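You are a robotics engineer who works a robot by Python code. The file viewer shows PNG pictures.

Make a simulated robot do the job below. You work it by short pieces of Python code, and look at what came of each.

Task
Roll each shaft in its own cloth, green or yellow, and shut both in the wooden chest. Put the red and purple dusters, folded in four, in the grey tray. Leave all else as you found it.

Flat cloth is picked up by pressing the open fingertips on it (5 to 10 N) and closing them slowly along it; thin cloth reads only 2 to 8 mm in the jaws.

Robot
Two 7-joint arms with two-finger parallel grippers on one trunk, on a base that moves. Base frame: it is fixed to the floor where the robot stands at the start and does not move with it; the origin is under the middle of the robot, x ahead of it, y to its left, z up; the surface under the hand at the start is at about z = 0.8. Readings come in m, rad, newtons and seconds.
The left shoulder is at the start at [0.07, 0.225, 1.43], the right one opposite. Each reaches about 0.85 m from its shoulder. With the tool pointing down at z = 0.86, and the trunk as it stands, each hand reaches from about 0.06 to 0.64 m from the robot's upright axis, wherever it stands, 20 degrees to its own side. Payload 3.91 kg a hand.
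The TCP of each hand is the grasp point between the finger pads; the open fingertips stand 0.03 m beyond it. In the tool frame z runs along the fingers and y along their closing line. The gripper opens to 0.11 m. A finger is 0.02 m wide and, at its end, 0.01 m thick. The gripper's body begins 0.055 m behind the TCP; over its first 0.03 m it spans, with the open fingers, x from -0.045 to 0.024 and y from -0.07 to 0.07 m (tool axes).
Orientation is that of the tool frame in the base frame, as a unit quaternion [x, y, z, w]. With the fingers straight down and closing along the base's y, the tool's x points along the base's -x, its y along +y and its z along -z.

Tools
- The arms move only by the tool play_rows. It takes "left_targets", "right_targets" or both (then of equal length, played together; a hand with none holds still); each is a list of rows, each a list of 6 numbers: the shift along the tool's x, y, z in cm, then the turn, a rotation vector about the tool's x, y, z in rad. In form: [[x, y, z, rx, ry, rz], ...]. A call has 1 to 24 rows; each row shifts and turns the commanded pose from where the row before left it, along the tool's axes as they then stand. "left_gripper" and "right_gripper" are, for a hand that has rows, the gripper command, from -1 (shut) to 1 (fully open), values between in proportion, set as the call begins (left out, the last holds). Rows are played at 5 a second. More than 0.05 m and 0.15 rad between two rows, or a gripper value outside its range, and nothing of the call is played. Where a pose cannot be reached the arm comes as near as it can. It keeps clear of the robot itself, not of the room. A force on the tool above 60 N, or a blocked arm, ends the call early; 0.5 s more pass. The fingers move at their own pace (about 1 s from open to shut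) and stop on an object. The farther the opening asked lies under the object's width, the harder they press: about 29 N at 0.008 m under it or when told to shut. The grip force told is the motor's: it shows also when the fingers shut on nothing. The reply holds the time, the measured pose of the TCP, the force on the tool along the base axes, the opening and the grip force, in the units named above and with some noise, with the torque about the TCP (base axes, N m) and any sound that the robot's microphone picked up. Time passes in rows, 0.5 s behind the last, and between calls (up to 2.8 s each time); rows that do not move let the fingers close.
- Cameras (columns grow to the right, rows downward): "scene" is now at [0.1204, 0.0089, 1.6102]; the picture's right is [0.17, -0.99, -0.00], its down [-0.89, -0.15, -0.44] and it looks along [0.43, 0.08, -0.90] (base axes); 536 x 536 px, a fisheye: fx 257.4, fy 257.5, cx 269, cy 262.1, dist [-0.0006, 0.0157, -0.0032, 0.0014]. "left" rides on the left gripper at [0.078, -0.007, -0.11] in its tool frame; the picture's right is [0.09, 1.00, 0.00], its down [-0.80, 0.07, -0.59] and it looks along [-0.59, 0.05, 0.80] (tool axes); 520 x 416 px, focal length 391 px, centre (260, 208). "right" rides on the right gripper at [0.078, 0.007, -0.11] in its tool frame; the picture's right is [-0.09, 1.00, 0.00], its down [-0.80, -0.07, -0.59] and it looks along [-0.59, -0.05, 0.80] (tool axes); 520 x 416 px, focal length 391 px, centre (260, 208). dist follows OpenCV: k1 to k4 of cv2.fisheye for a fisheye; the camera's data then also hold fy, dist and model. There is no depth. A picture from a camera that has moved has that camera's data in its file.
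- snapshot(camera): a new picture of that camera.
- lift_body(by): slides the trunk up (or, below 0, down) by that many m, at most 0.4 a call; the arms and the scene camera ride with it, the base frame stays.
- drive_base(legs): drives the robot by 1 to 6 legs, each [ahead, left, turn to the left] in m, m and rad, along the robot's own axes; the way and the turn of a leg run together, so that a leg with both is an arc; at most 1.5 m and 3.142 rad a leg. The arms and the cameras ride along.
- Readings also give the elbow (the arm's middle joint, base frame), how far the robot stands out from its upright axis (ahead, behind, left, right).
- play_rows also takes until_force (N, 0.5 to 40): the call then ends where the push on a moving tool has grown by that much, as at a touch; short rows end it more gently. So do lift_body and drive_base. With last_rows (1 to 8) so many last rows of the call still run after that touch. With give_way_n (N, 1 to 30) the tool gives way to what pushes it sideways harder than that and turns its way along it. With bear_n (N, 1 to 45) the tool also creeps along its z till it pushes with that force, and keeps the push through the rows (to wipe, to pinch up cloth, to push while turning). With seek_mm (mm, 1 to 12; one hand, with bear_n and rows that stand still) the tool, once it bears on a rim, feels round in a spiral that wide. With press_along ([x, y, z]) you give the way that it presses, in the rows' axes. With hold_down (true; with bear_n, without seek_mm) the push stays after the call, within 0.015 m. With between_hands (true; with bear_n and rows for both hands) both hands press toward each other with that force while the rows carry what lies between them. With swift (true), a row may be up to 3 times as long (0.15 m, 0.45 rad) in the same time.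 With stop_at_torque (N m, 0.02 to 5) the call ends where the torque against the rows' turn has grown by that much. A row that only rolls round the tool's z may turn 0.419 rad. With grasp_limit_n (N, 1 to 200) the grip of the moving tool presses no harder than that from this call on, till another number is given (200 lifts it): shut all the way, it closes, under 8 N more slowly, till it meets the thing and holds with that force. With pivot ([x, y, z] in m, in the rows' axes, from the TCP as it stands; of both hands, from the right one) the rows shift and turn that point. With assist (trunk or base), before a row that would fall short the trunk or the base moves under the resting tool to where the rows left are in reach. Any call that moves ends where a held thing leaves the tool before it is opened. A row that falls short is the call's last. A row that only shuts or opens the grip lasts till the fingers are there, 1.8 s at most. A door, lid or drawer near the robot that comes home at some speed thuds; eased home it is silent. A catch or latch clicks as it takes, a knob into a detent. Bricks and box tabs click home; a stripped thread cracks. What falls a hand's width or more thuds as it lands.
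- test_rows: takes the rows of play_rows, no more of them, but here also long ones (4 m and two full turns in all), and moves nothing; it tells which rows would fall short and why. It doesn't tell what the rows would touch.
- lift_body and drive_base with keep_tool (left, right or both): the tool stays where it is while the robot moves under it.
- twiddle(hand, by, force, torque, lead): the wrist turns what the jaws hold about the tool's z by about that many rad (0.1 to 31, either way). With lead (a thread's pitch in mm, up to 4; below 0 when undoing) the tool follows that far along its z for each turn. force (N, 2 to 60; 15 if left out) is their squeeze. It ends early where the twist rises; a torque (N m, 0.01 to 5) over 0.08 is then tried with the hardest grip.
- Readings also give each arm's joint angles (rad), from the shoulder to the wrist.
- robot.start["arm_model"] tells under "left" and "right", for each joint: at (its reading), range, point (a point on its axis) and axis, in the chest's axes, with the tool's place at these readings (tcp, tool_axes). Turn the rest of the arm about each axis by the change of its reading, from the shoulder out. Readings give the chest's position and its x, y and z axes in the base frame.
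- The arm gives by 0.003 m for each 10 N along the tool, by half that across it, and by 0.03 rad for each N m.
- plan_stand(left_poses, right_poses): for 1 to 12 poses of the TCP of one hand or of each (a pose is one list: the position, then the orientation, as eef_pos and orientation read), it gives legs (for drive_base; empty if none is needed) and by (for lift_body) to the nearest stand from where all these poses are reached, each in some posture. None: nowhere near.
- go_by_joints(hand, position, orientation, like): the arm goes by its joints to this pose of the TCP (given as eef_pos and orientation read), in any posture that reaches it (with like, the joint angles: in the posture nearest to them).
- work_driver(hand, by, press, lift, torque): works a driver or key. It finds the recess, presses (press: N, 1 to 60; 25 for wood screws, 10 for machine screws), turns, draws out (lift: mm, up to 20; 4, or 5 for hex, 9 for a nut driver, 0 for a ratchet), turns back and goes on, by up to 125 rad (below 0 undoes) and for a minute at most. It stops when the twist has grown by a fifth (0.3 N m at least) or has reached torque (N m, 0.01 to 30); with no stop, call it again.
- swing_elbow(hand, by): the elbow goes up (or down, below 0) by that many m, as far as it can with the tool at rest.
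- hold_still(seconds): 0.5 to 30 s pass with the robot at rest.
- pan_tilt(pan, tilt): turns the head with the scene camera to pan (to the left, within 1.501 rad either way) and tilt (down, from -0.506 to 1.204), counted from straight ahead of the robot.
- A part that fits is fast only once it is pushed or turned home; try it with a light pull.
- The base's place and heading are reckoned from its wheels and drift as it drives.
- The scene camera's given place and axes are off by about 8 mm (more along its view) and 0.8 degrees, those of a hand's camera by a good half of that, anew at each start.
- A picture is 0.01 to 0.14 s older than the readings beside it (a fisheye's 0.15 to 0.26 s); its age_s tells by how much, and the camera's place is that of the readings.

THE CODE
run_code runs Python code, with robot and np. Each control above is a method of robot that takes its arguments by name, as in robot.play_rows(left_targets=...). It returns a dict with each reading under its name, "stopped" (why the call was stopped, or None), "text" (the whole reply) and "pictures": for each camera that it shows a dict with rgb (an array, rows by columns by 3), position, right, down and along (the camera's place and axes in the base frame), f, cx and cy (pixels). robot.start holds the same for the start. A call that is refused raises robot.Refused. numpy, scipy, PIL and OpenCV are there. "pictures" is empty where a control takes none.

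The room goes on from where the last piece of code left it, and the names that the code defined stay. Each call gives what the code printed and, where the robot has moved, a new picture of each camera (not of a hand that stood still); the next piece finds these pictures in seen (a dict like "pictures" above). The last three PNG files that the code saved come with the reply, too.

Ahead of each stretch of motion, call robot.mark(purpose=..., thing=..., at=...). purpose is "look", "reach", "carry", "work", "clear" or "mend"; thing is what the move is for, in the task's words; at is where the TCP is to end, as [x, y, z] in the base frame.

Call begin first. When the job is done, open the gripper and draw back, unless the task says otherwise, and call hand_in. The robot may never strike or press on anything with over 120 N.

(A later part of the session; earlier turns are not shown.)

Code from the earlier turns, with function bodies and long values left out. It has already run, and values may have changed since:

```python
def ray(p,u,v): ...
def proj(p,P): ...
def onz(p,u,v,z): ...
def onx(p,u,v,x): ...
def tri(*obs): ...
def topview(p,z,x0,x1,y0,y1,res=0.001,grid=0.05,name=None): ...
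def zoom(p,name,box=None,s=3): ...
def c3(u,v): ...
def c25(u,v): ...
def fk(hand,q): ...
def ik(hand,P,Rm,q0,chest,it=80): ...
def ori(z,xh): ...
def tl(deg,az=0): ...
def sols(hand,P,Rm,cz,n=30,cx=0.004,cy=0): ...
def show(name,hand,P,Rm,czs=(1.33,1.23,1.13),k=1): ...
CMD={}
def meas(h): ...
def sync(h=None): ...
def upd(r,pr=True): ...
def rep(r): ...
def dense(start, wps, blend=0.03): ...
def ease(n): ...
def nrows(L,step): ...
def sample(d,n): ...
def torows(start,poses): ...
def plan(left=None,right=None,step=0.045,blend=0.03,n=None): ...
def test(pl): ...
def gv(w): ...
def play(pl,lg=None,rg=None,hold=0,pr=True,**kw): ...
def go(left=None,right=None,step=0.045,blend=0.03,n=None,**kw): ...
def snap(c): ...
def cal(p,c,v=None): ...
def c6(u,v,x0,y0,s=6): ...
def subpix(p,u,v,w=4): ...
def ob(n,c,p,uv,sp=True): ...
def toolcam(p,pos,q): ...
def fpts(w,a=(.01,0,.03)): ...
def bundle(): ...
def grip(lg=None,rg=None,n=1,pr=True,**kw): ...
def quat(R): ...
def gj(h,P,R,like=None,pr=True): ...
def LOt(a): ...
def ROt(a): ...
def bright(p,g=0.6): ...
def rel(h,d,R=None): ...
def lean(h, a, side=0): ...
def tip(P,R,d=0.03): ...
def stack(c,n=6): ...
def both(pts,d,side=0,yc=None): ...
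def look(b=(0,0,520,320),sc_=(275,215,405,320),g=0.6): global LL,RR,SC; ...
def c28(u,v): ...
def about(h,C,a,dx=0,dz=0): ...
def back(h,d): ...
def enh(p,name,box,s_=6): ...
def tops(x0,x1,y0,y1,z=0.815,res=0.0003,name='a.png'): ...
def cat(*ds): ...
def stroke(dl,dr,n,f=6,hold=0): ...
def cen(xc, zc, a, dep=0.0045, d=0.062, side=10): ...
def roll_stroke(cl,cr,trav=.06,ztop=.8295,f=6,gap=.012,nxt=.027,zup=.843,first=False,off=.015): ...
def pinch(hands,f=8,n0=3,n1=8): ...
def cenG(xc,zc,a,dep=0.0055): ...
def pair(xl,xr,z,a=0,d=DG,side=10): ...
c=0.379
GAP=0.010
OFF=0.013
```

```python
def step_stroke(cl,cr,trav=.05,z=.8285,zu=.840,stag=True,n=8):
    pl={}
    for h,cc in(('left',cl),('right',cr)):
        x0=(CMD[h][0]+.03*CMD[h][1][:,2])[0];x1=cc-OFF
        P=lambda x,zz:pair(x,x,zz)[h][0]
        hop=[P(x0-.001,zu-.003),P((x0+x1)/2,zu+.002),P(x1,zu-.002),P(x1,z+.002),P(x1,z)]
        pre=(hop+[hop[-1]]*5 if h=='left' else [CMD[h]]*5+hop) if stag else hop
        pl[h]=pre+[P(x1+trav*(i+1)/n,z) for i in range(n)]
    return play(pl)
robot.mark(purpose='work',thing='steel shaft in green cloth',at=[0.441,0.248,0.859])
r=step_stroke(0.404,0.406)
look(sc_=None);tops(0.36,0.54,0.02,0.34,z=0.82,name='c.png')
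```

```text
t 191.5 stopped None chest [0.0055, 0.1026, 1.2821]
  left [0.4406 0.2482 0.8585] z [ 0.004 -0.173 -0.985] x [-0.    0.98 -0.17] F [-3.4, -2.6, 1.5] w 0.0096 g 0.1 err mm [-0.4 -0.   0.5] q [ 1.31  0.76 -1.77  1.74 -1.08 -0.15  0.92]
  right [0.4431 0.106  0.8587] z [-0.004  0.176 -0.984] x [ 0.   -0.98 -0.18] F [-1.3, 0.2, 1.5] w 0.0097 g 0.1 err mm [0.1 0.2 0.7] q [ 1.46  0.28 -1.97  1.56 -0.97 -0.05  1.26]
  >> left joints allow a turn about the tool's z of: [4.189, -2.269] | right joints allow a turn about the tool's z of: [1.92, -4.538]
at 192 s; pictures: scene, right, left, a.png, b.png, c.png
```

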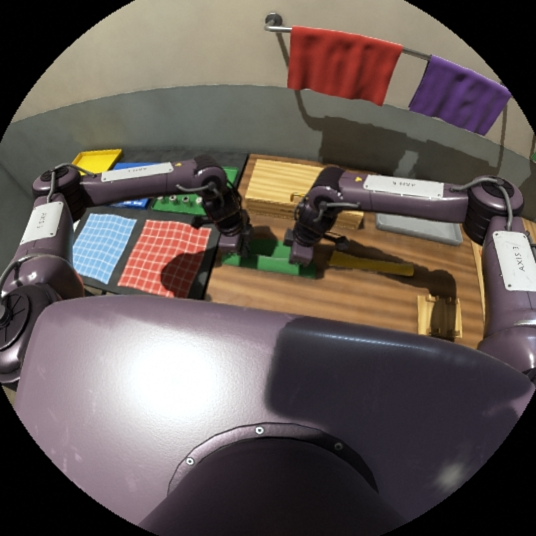

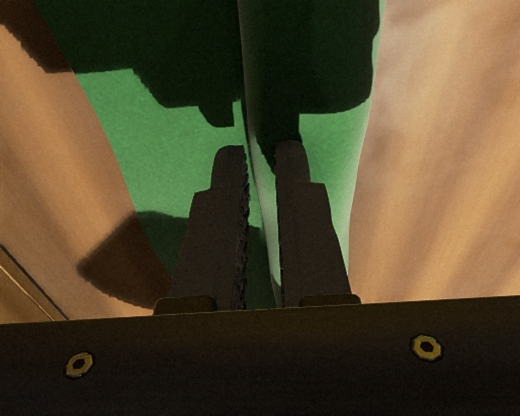

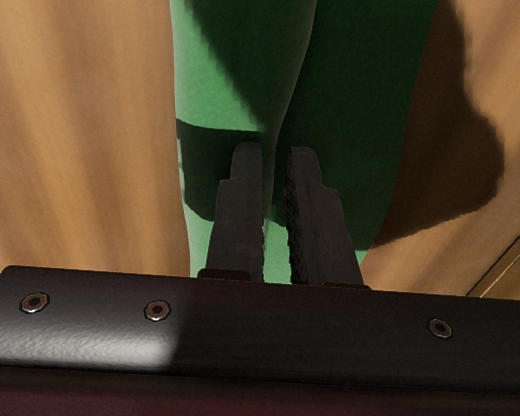

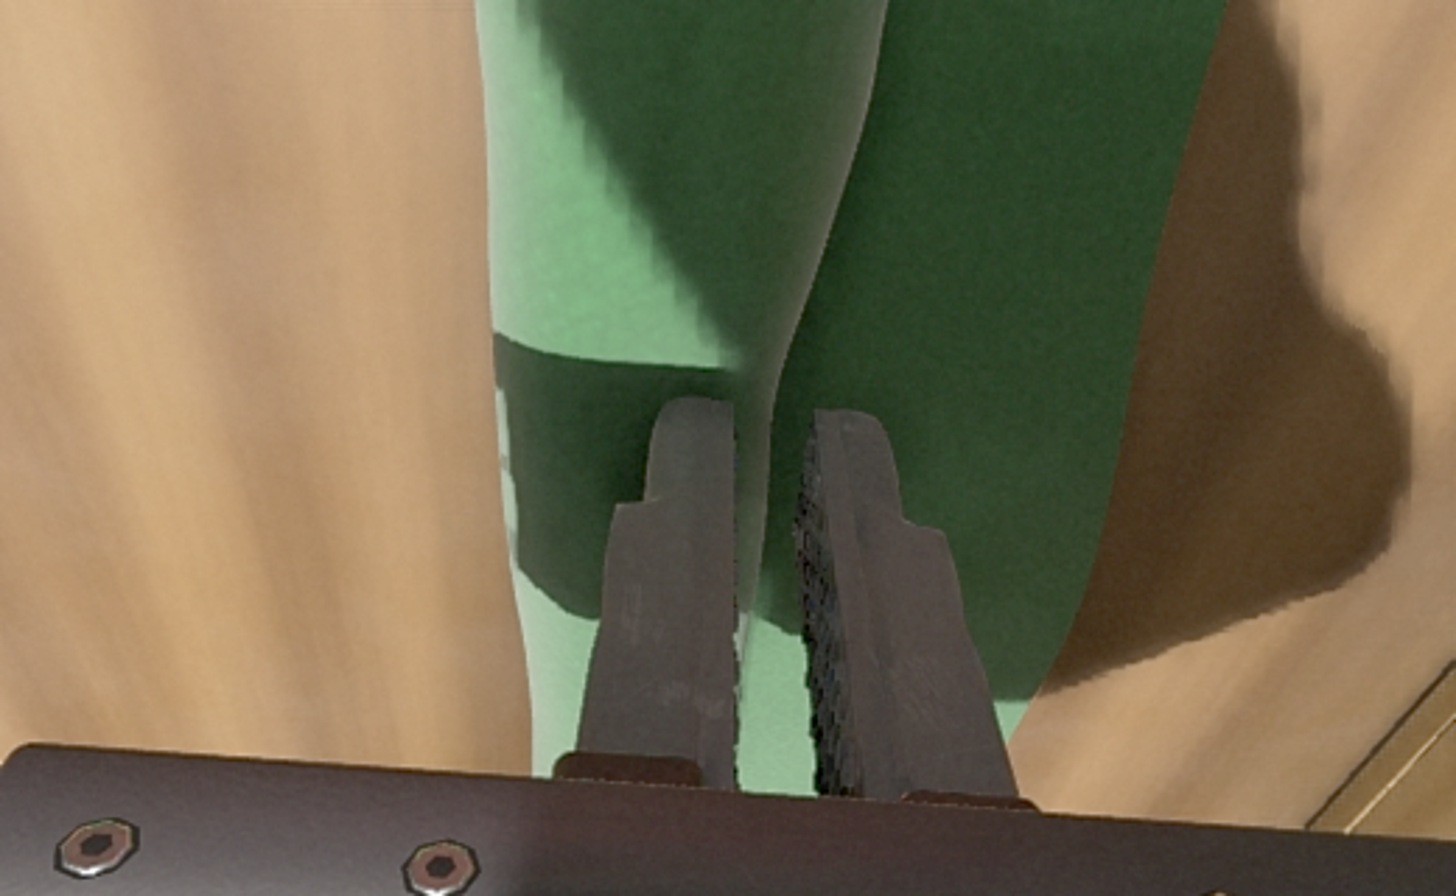

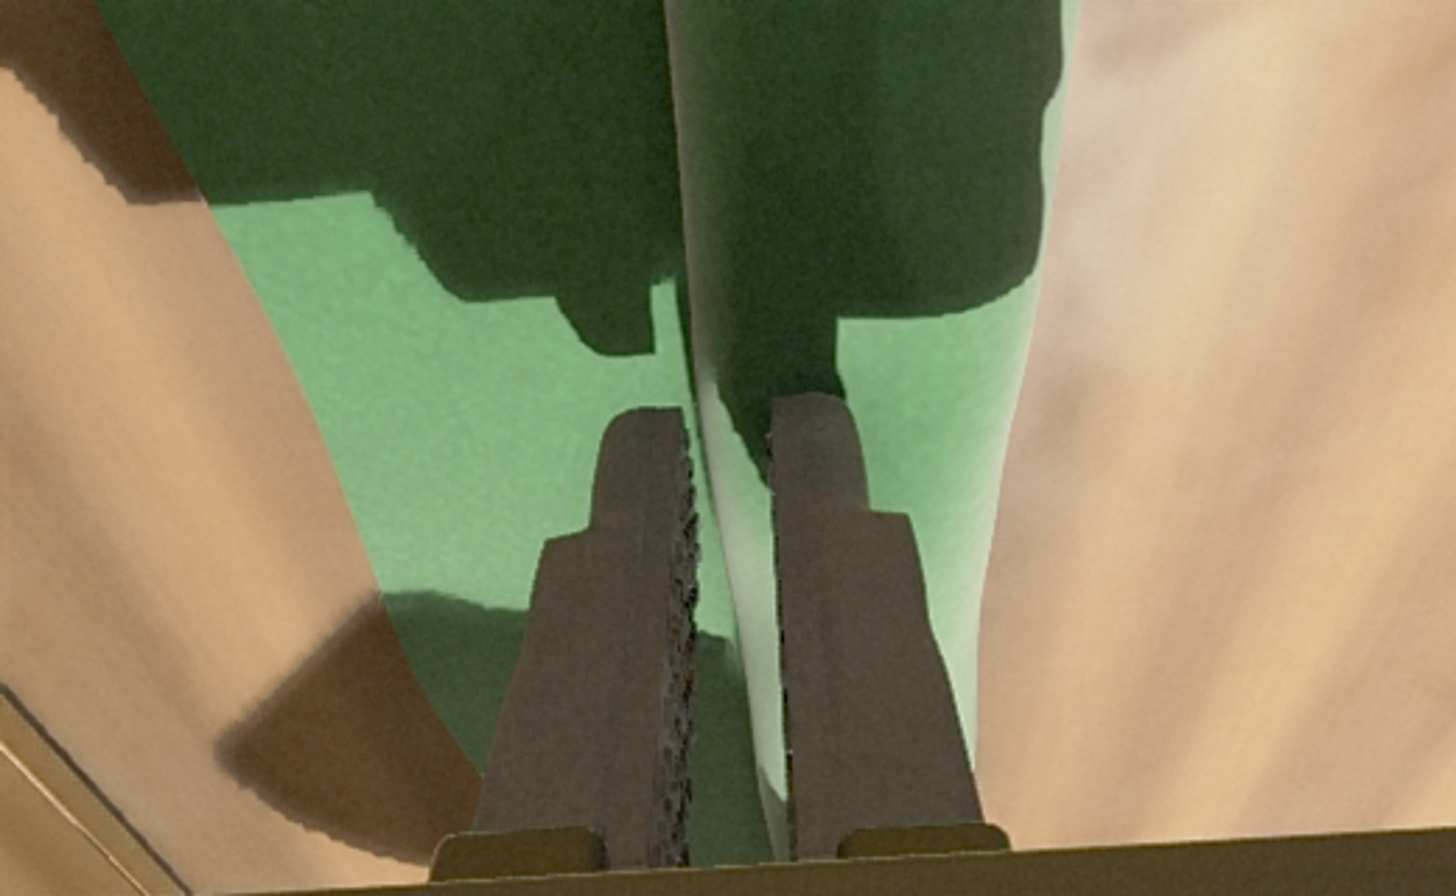

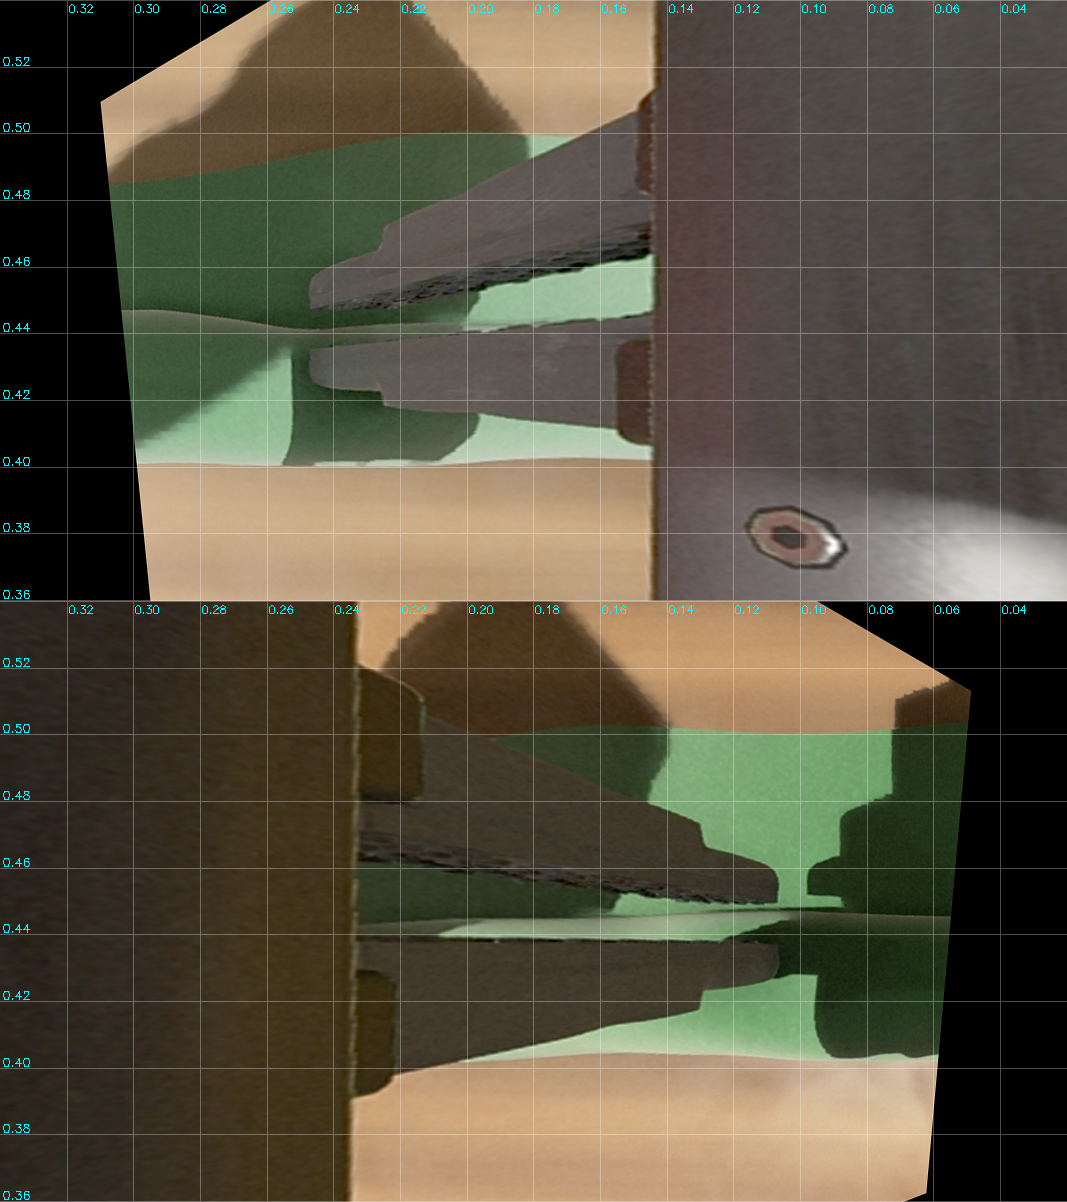

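```python
robot.mark(purpose='work',thing='steel shaft in green cloth',at=[0.465,0.248,0.859])
r=step_stroke(0.426,0.429,trav=.052,z=.828)
look(sc_=None);tops(0.38,0.56,0.02,0.34,z=0.82,name='c.png')
```

```text
t 195.5 stopped None chest [0.0049, 0.1024, 1.2827]
  left [0.465  0.2479 0.8597] z [ 0.004 -0.173 -0.985] x [-0.    0.98 -0.17] F [-1.0, -0.5, 6.5] w 0.0097 g 0.4 err mm [ 0.  -0.3  2.2] q [ 1.32  0.72 -1.77  1.64 -1.08 -0.11  0.88]
  right [0.4679 0.1061 0.8597] z [-0.003  0.177 -0.984] x [ 0.   -0.98 -0.18] F [1.0, 0.3, 7.7] w 0.0096 g 0.0 err mm [-0.1  0.3  2.2] q [ 1.47  0.25 -1.97  1.46 -0.96  0.    1.22]
  >> left joints allow a turn about the tool's z of: [4.189, -2.269] | right joints allow a turn about the tool's z of: [2.094, -4.538]
at 195 s; pictures: scene, right, left, a.png, b.png, c.png
```

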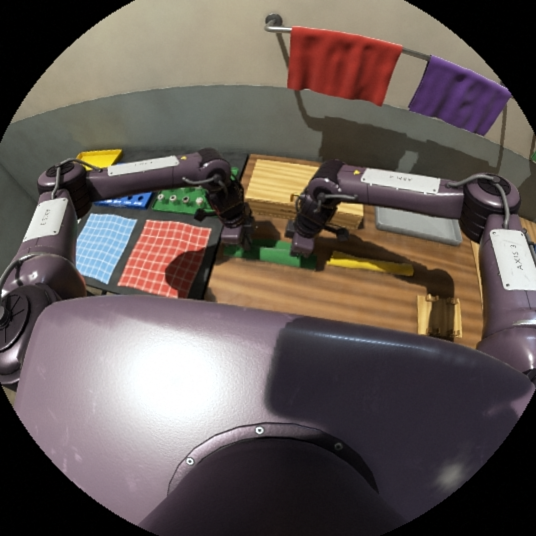

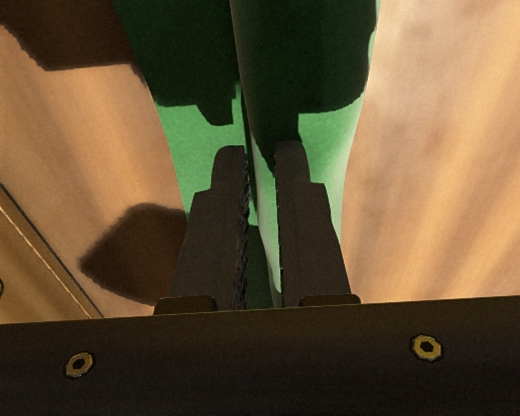

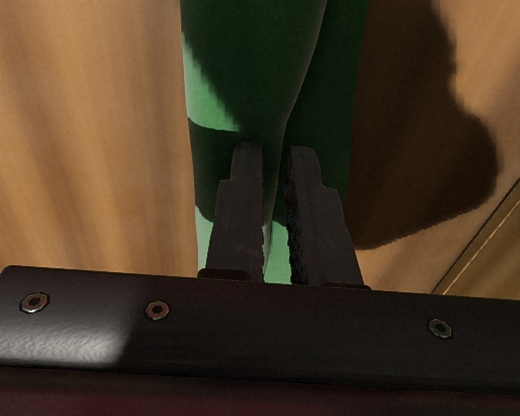

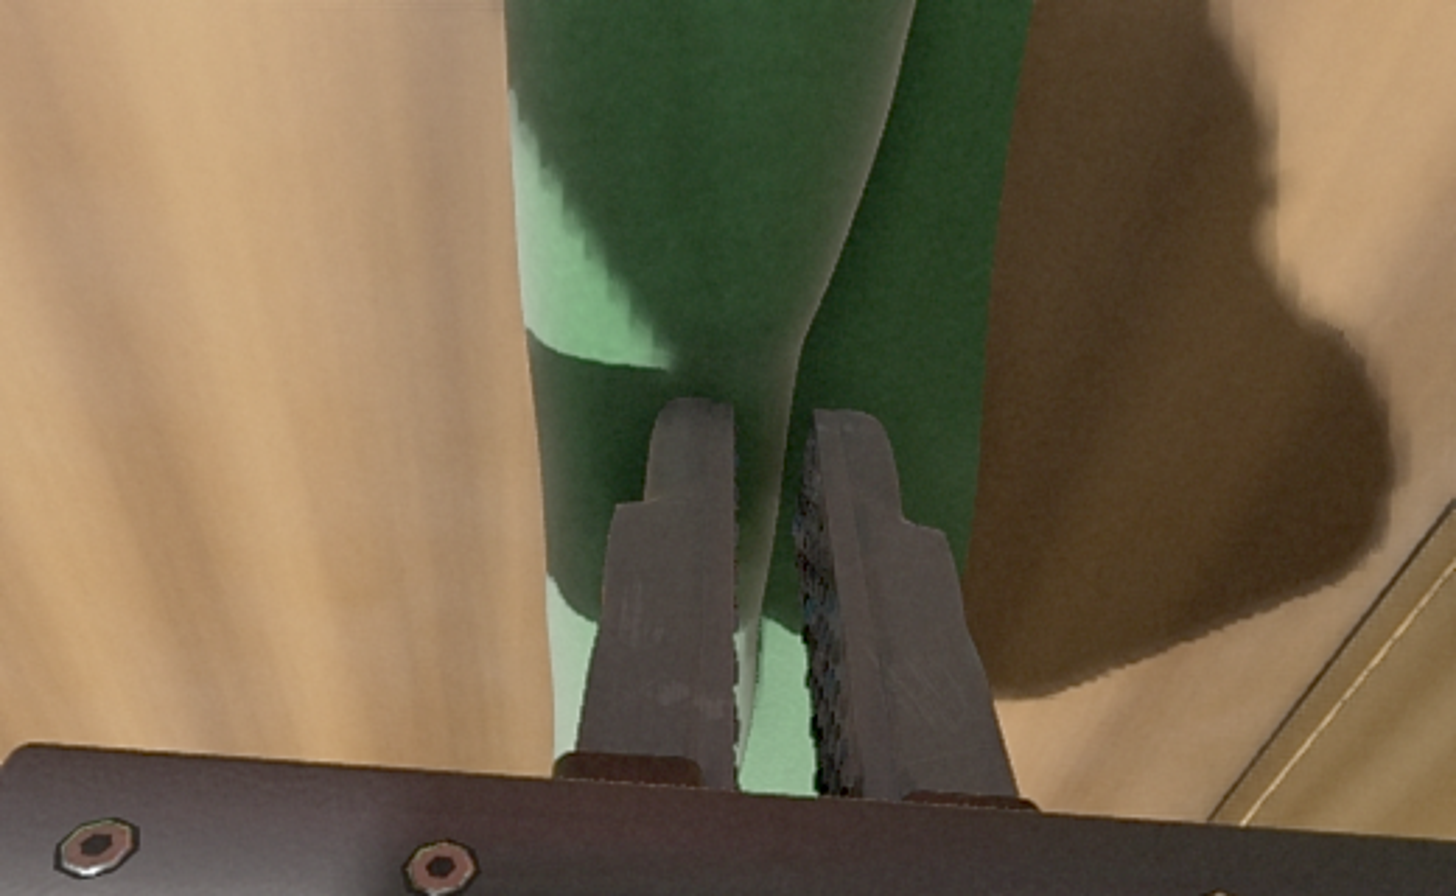

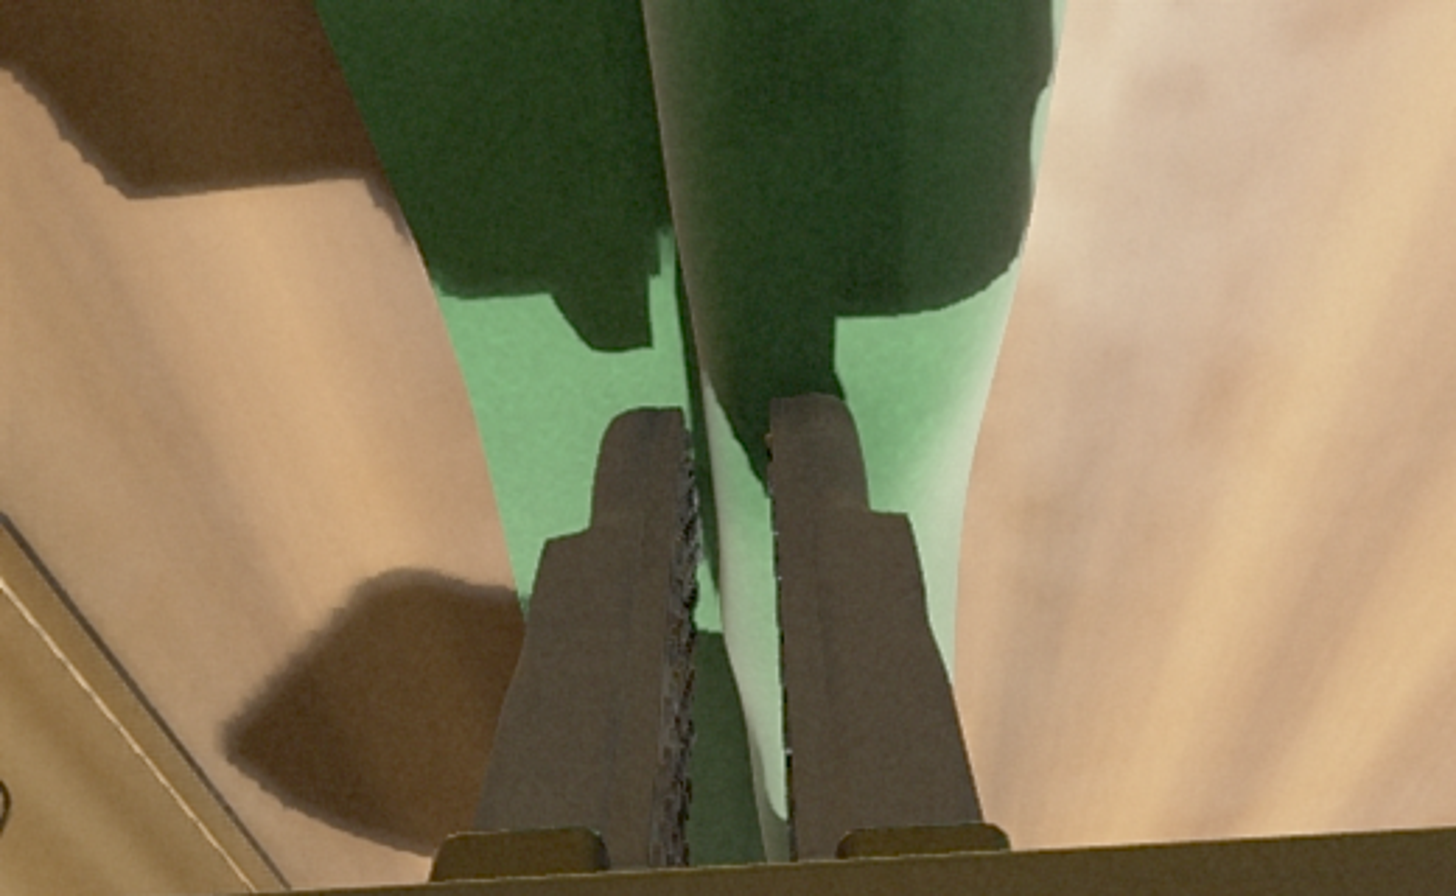

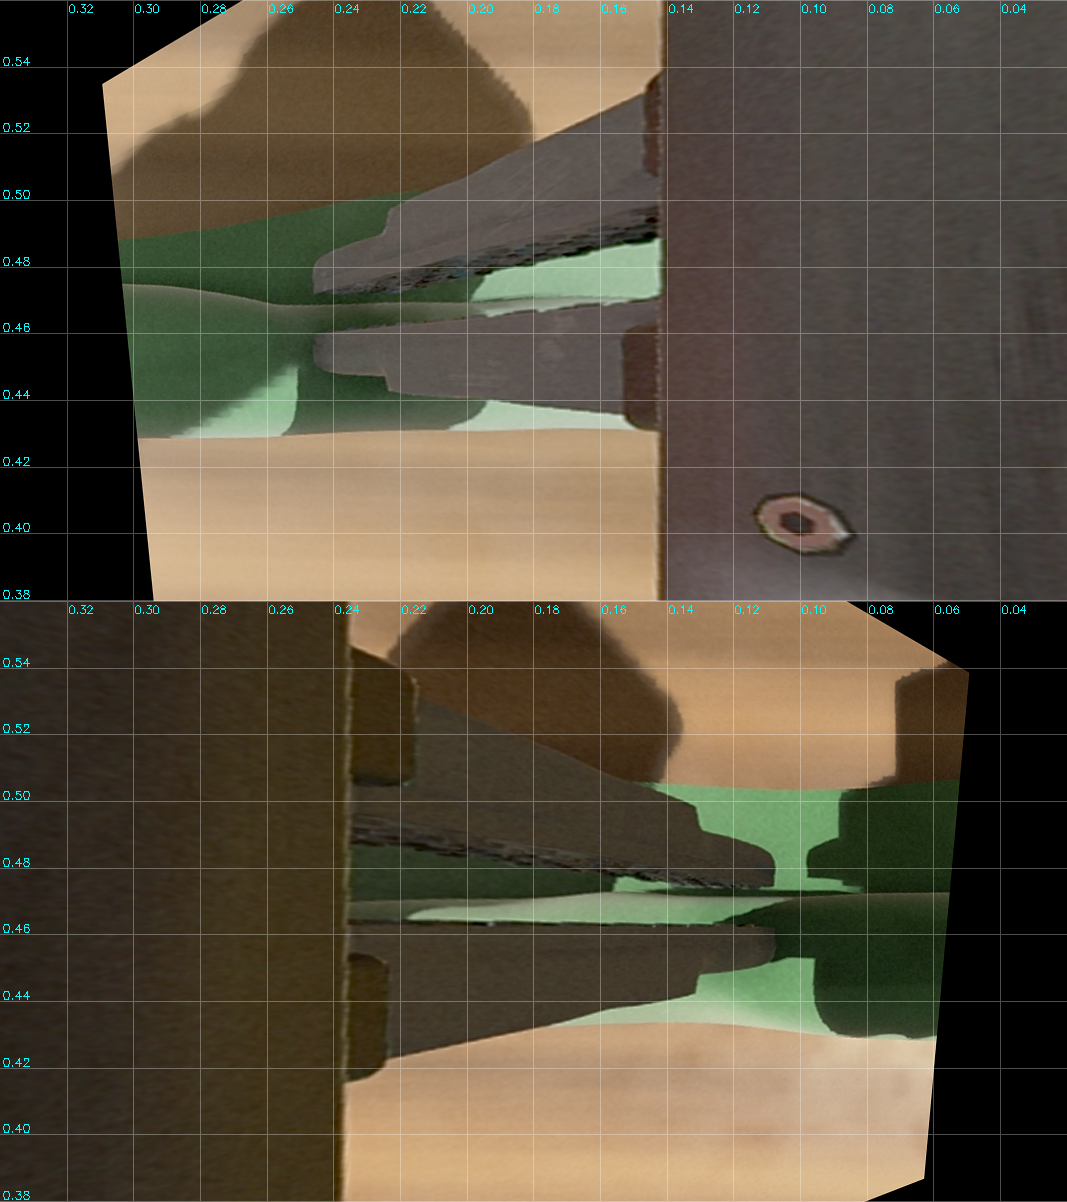

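```python
robot.mark(purpose='work',thing='steel shaft in green cloth',at=[0.49,0.248,0.86])
r=step_stroke(0.453,0.455,trav=.050,z=.829)
look(sc_=None);tops(0.40,0.58,0.02,0.34,z=0.815,name='c.png')
```

```text
t 199.4 stopped None chest [0.0056, 0.1024, 1.283]
  left [0.4891 0.2481 0.8594] z [ 0.004 -0.173 -0.985] x [ 0.    0.98 -0.17] F [-0.7, -0.8, 2.6] w 0.0097 g 0.2 err mm [-0.9 -0.1  0.9] q [ 1.34  0.67 -1.78  1.54 -1.08 -0.06  0.84]
  right [0.4917 0.1064 0.8594] z [-0.004  0.176 -0.984] x [ 0.   -0.98 -0.18] F [-0.6, -1.4, 3.2] w 0.0098 g 0.7 err mm [-0.3  0.6  0.9] q [ 1.45  0.22 -1.96  1.35 -0.98  0.04  1.16]
  >> left joints allow a turn about the tool's z of: [4.189, -2.269] | right joints allow a turn about the tool's z of: [2.094, -4.538]
at 199 s; pictures: scene, right, left, a.png, b.png, c.png
```

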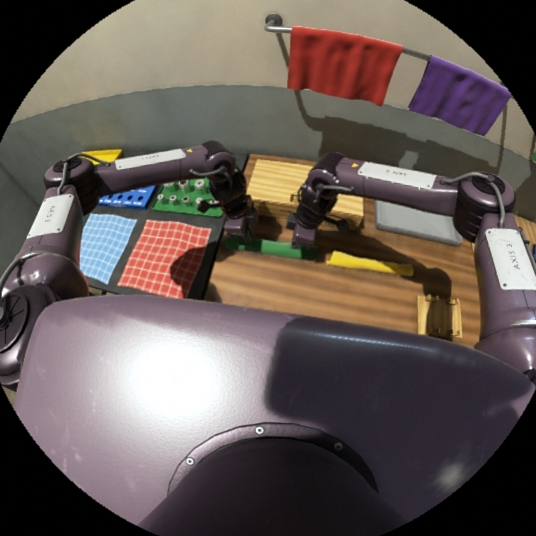

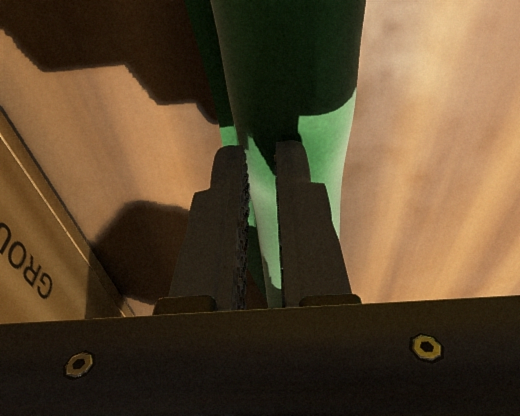

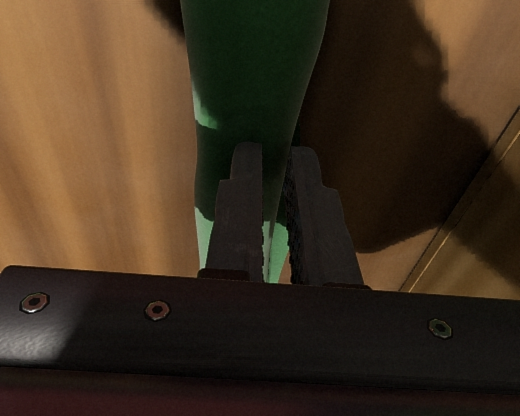

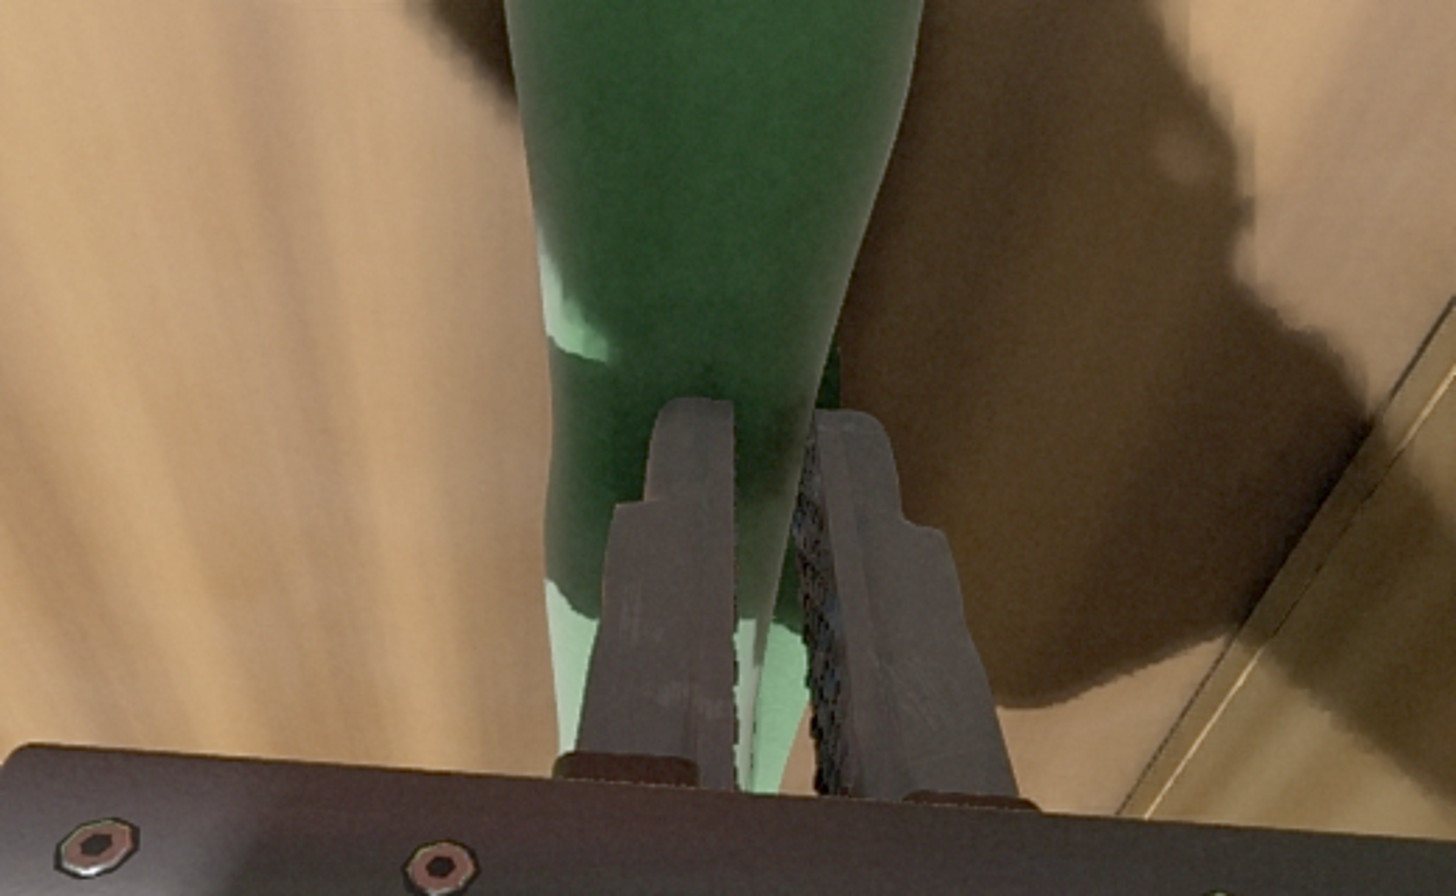

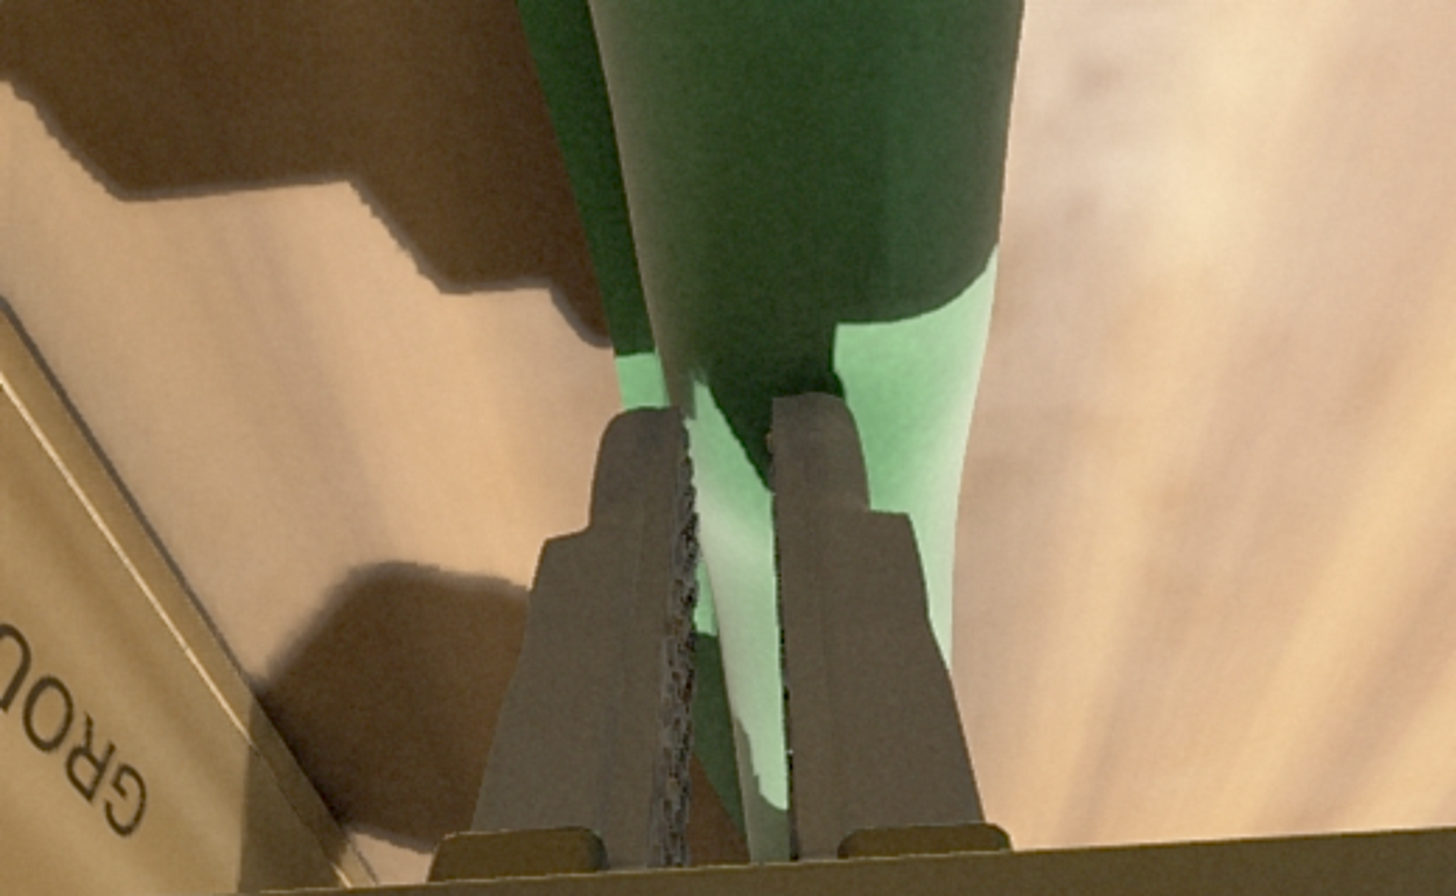

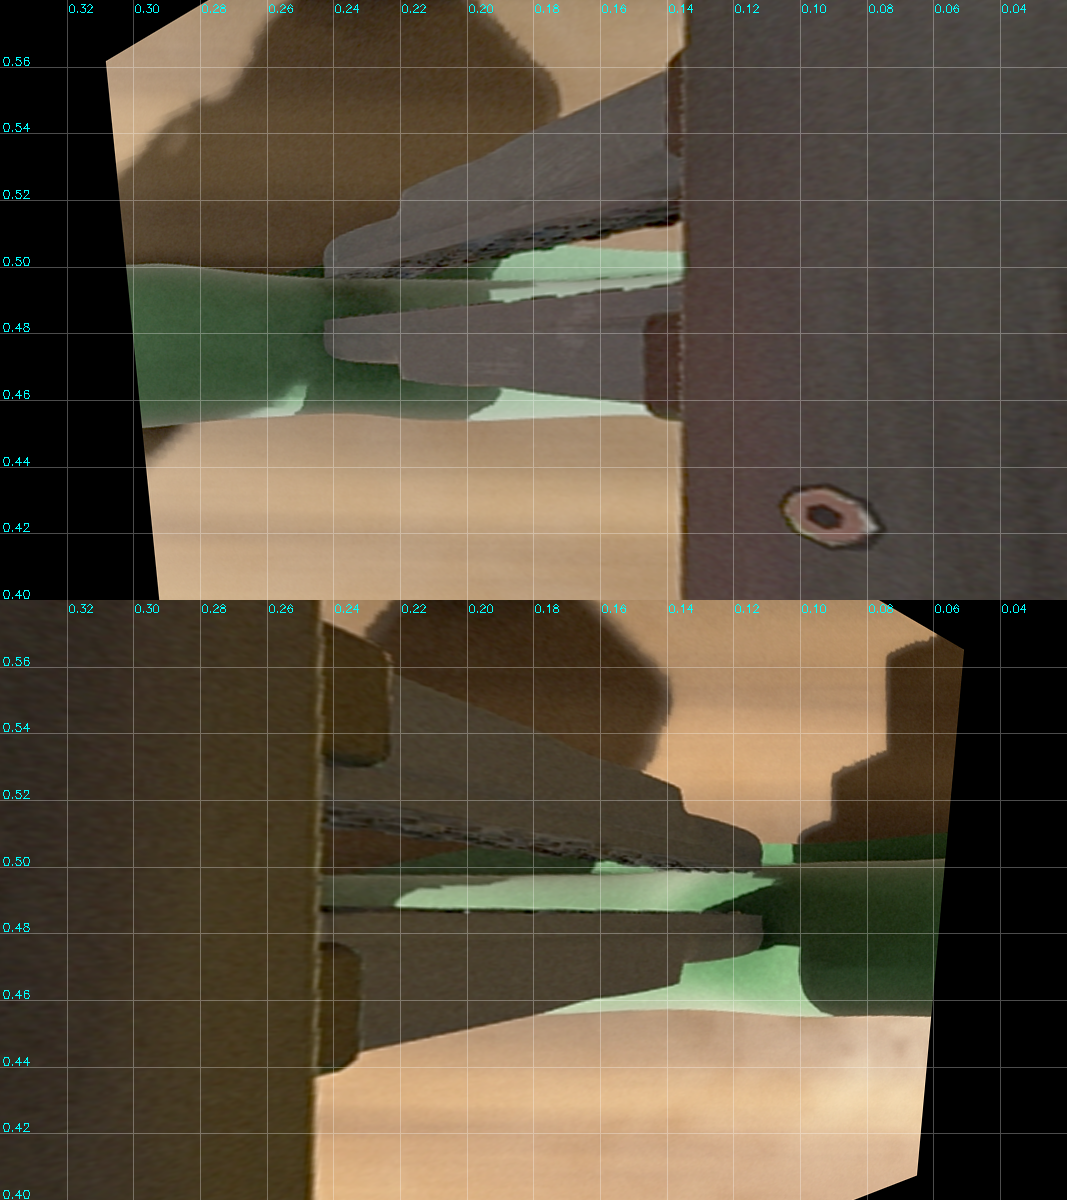

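```python
robot.mark(purpose='work',thing='steel shaft in green cloth',at=[0.505,0.248,0.86])
r=step_stroke(0.478,0.481,trav=.040,z=.8295,n=7)
look(sc_=None);tops(0.42,0.62,0.02,0.34,z=0.815,name='c.png')
```

```text
t 203.2 stopped None chest [0.0051, 0.1025, 1.2823]
  left [0.5039 0.2478 0.8615] z [ 0.004 -0.173 -0.985] x [ 0.    0.98 -0.17] F [-2.3, -1.4, 5.4] w 0.0096 g 0.0 err mm [-1.1 -0.4  2.5] q [ 1.34  0.64 -1.75  1.48 -1.1  -0.04  0.81]
  right [0.5074 0.1064 0.8612] z [-0.003  0.178 -0.984] x [-0.   -0.98 -0.18] F [-1.5, 1.4, 5.4] w 0.0097 g 0.3 err mm [-0.6  0.6  2.2] q [ 1.46  0.19 -1.97  1.29 -0.98  0.09  1.13]
  >> left joints allow a turn about the tool's z of: [4.189, -2.443] | right joints allow a turn about the tool's z of: [2.269, -4.538]
at 203 s; pictures: scene, right, left, a.png, b.png, c.png
```

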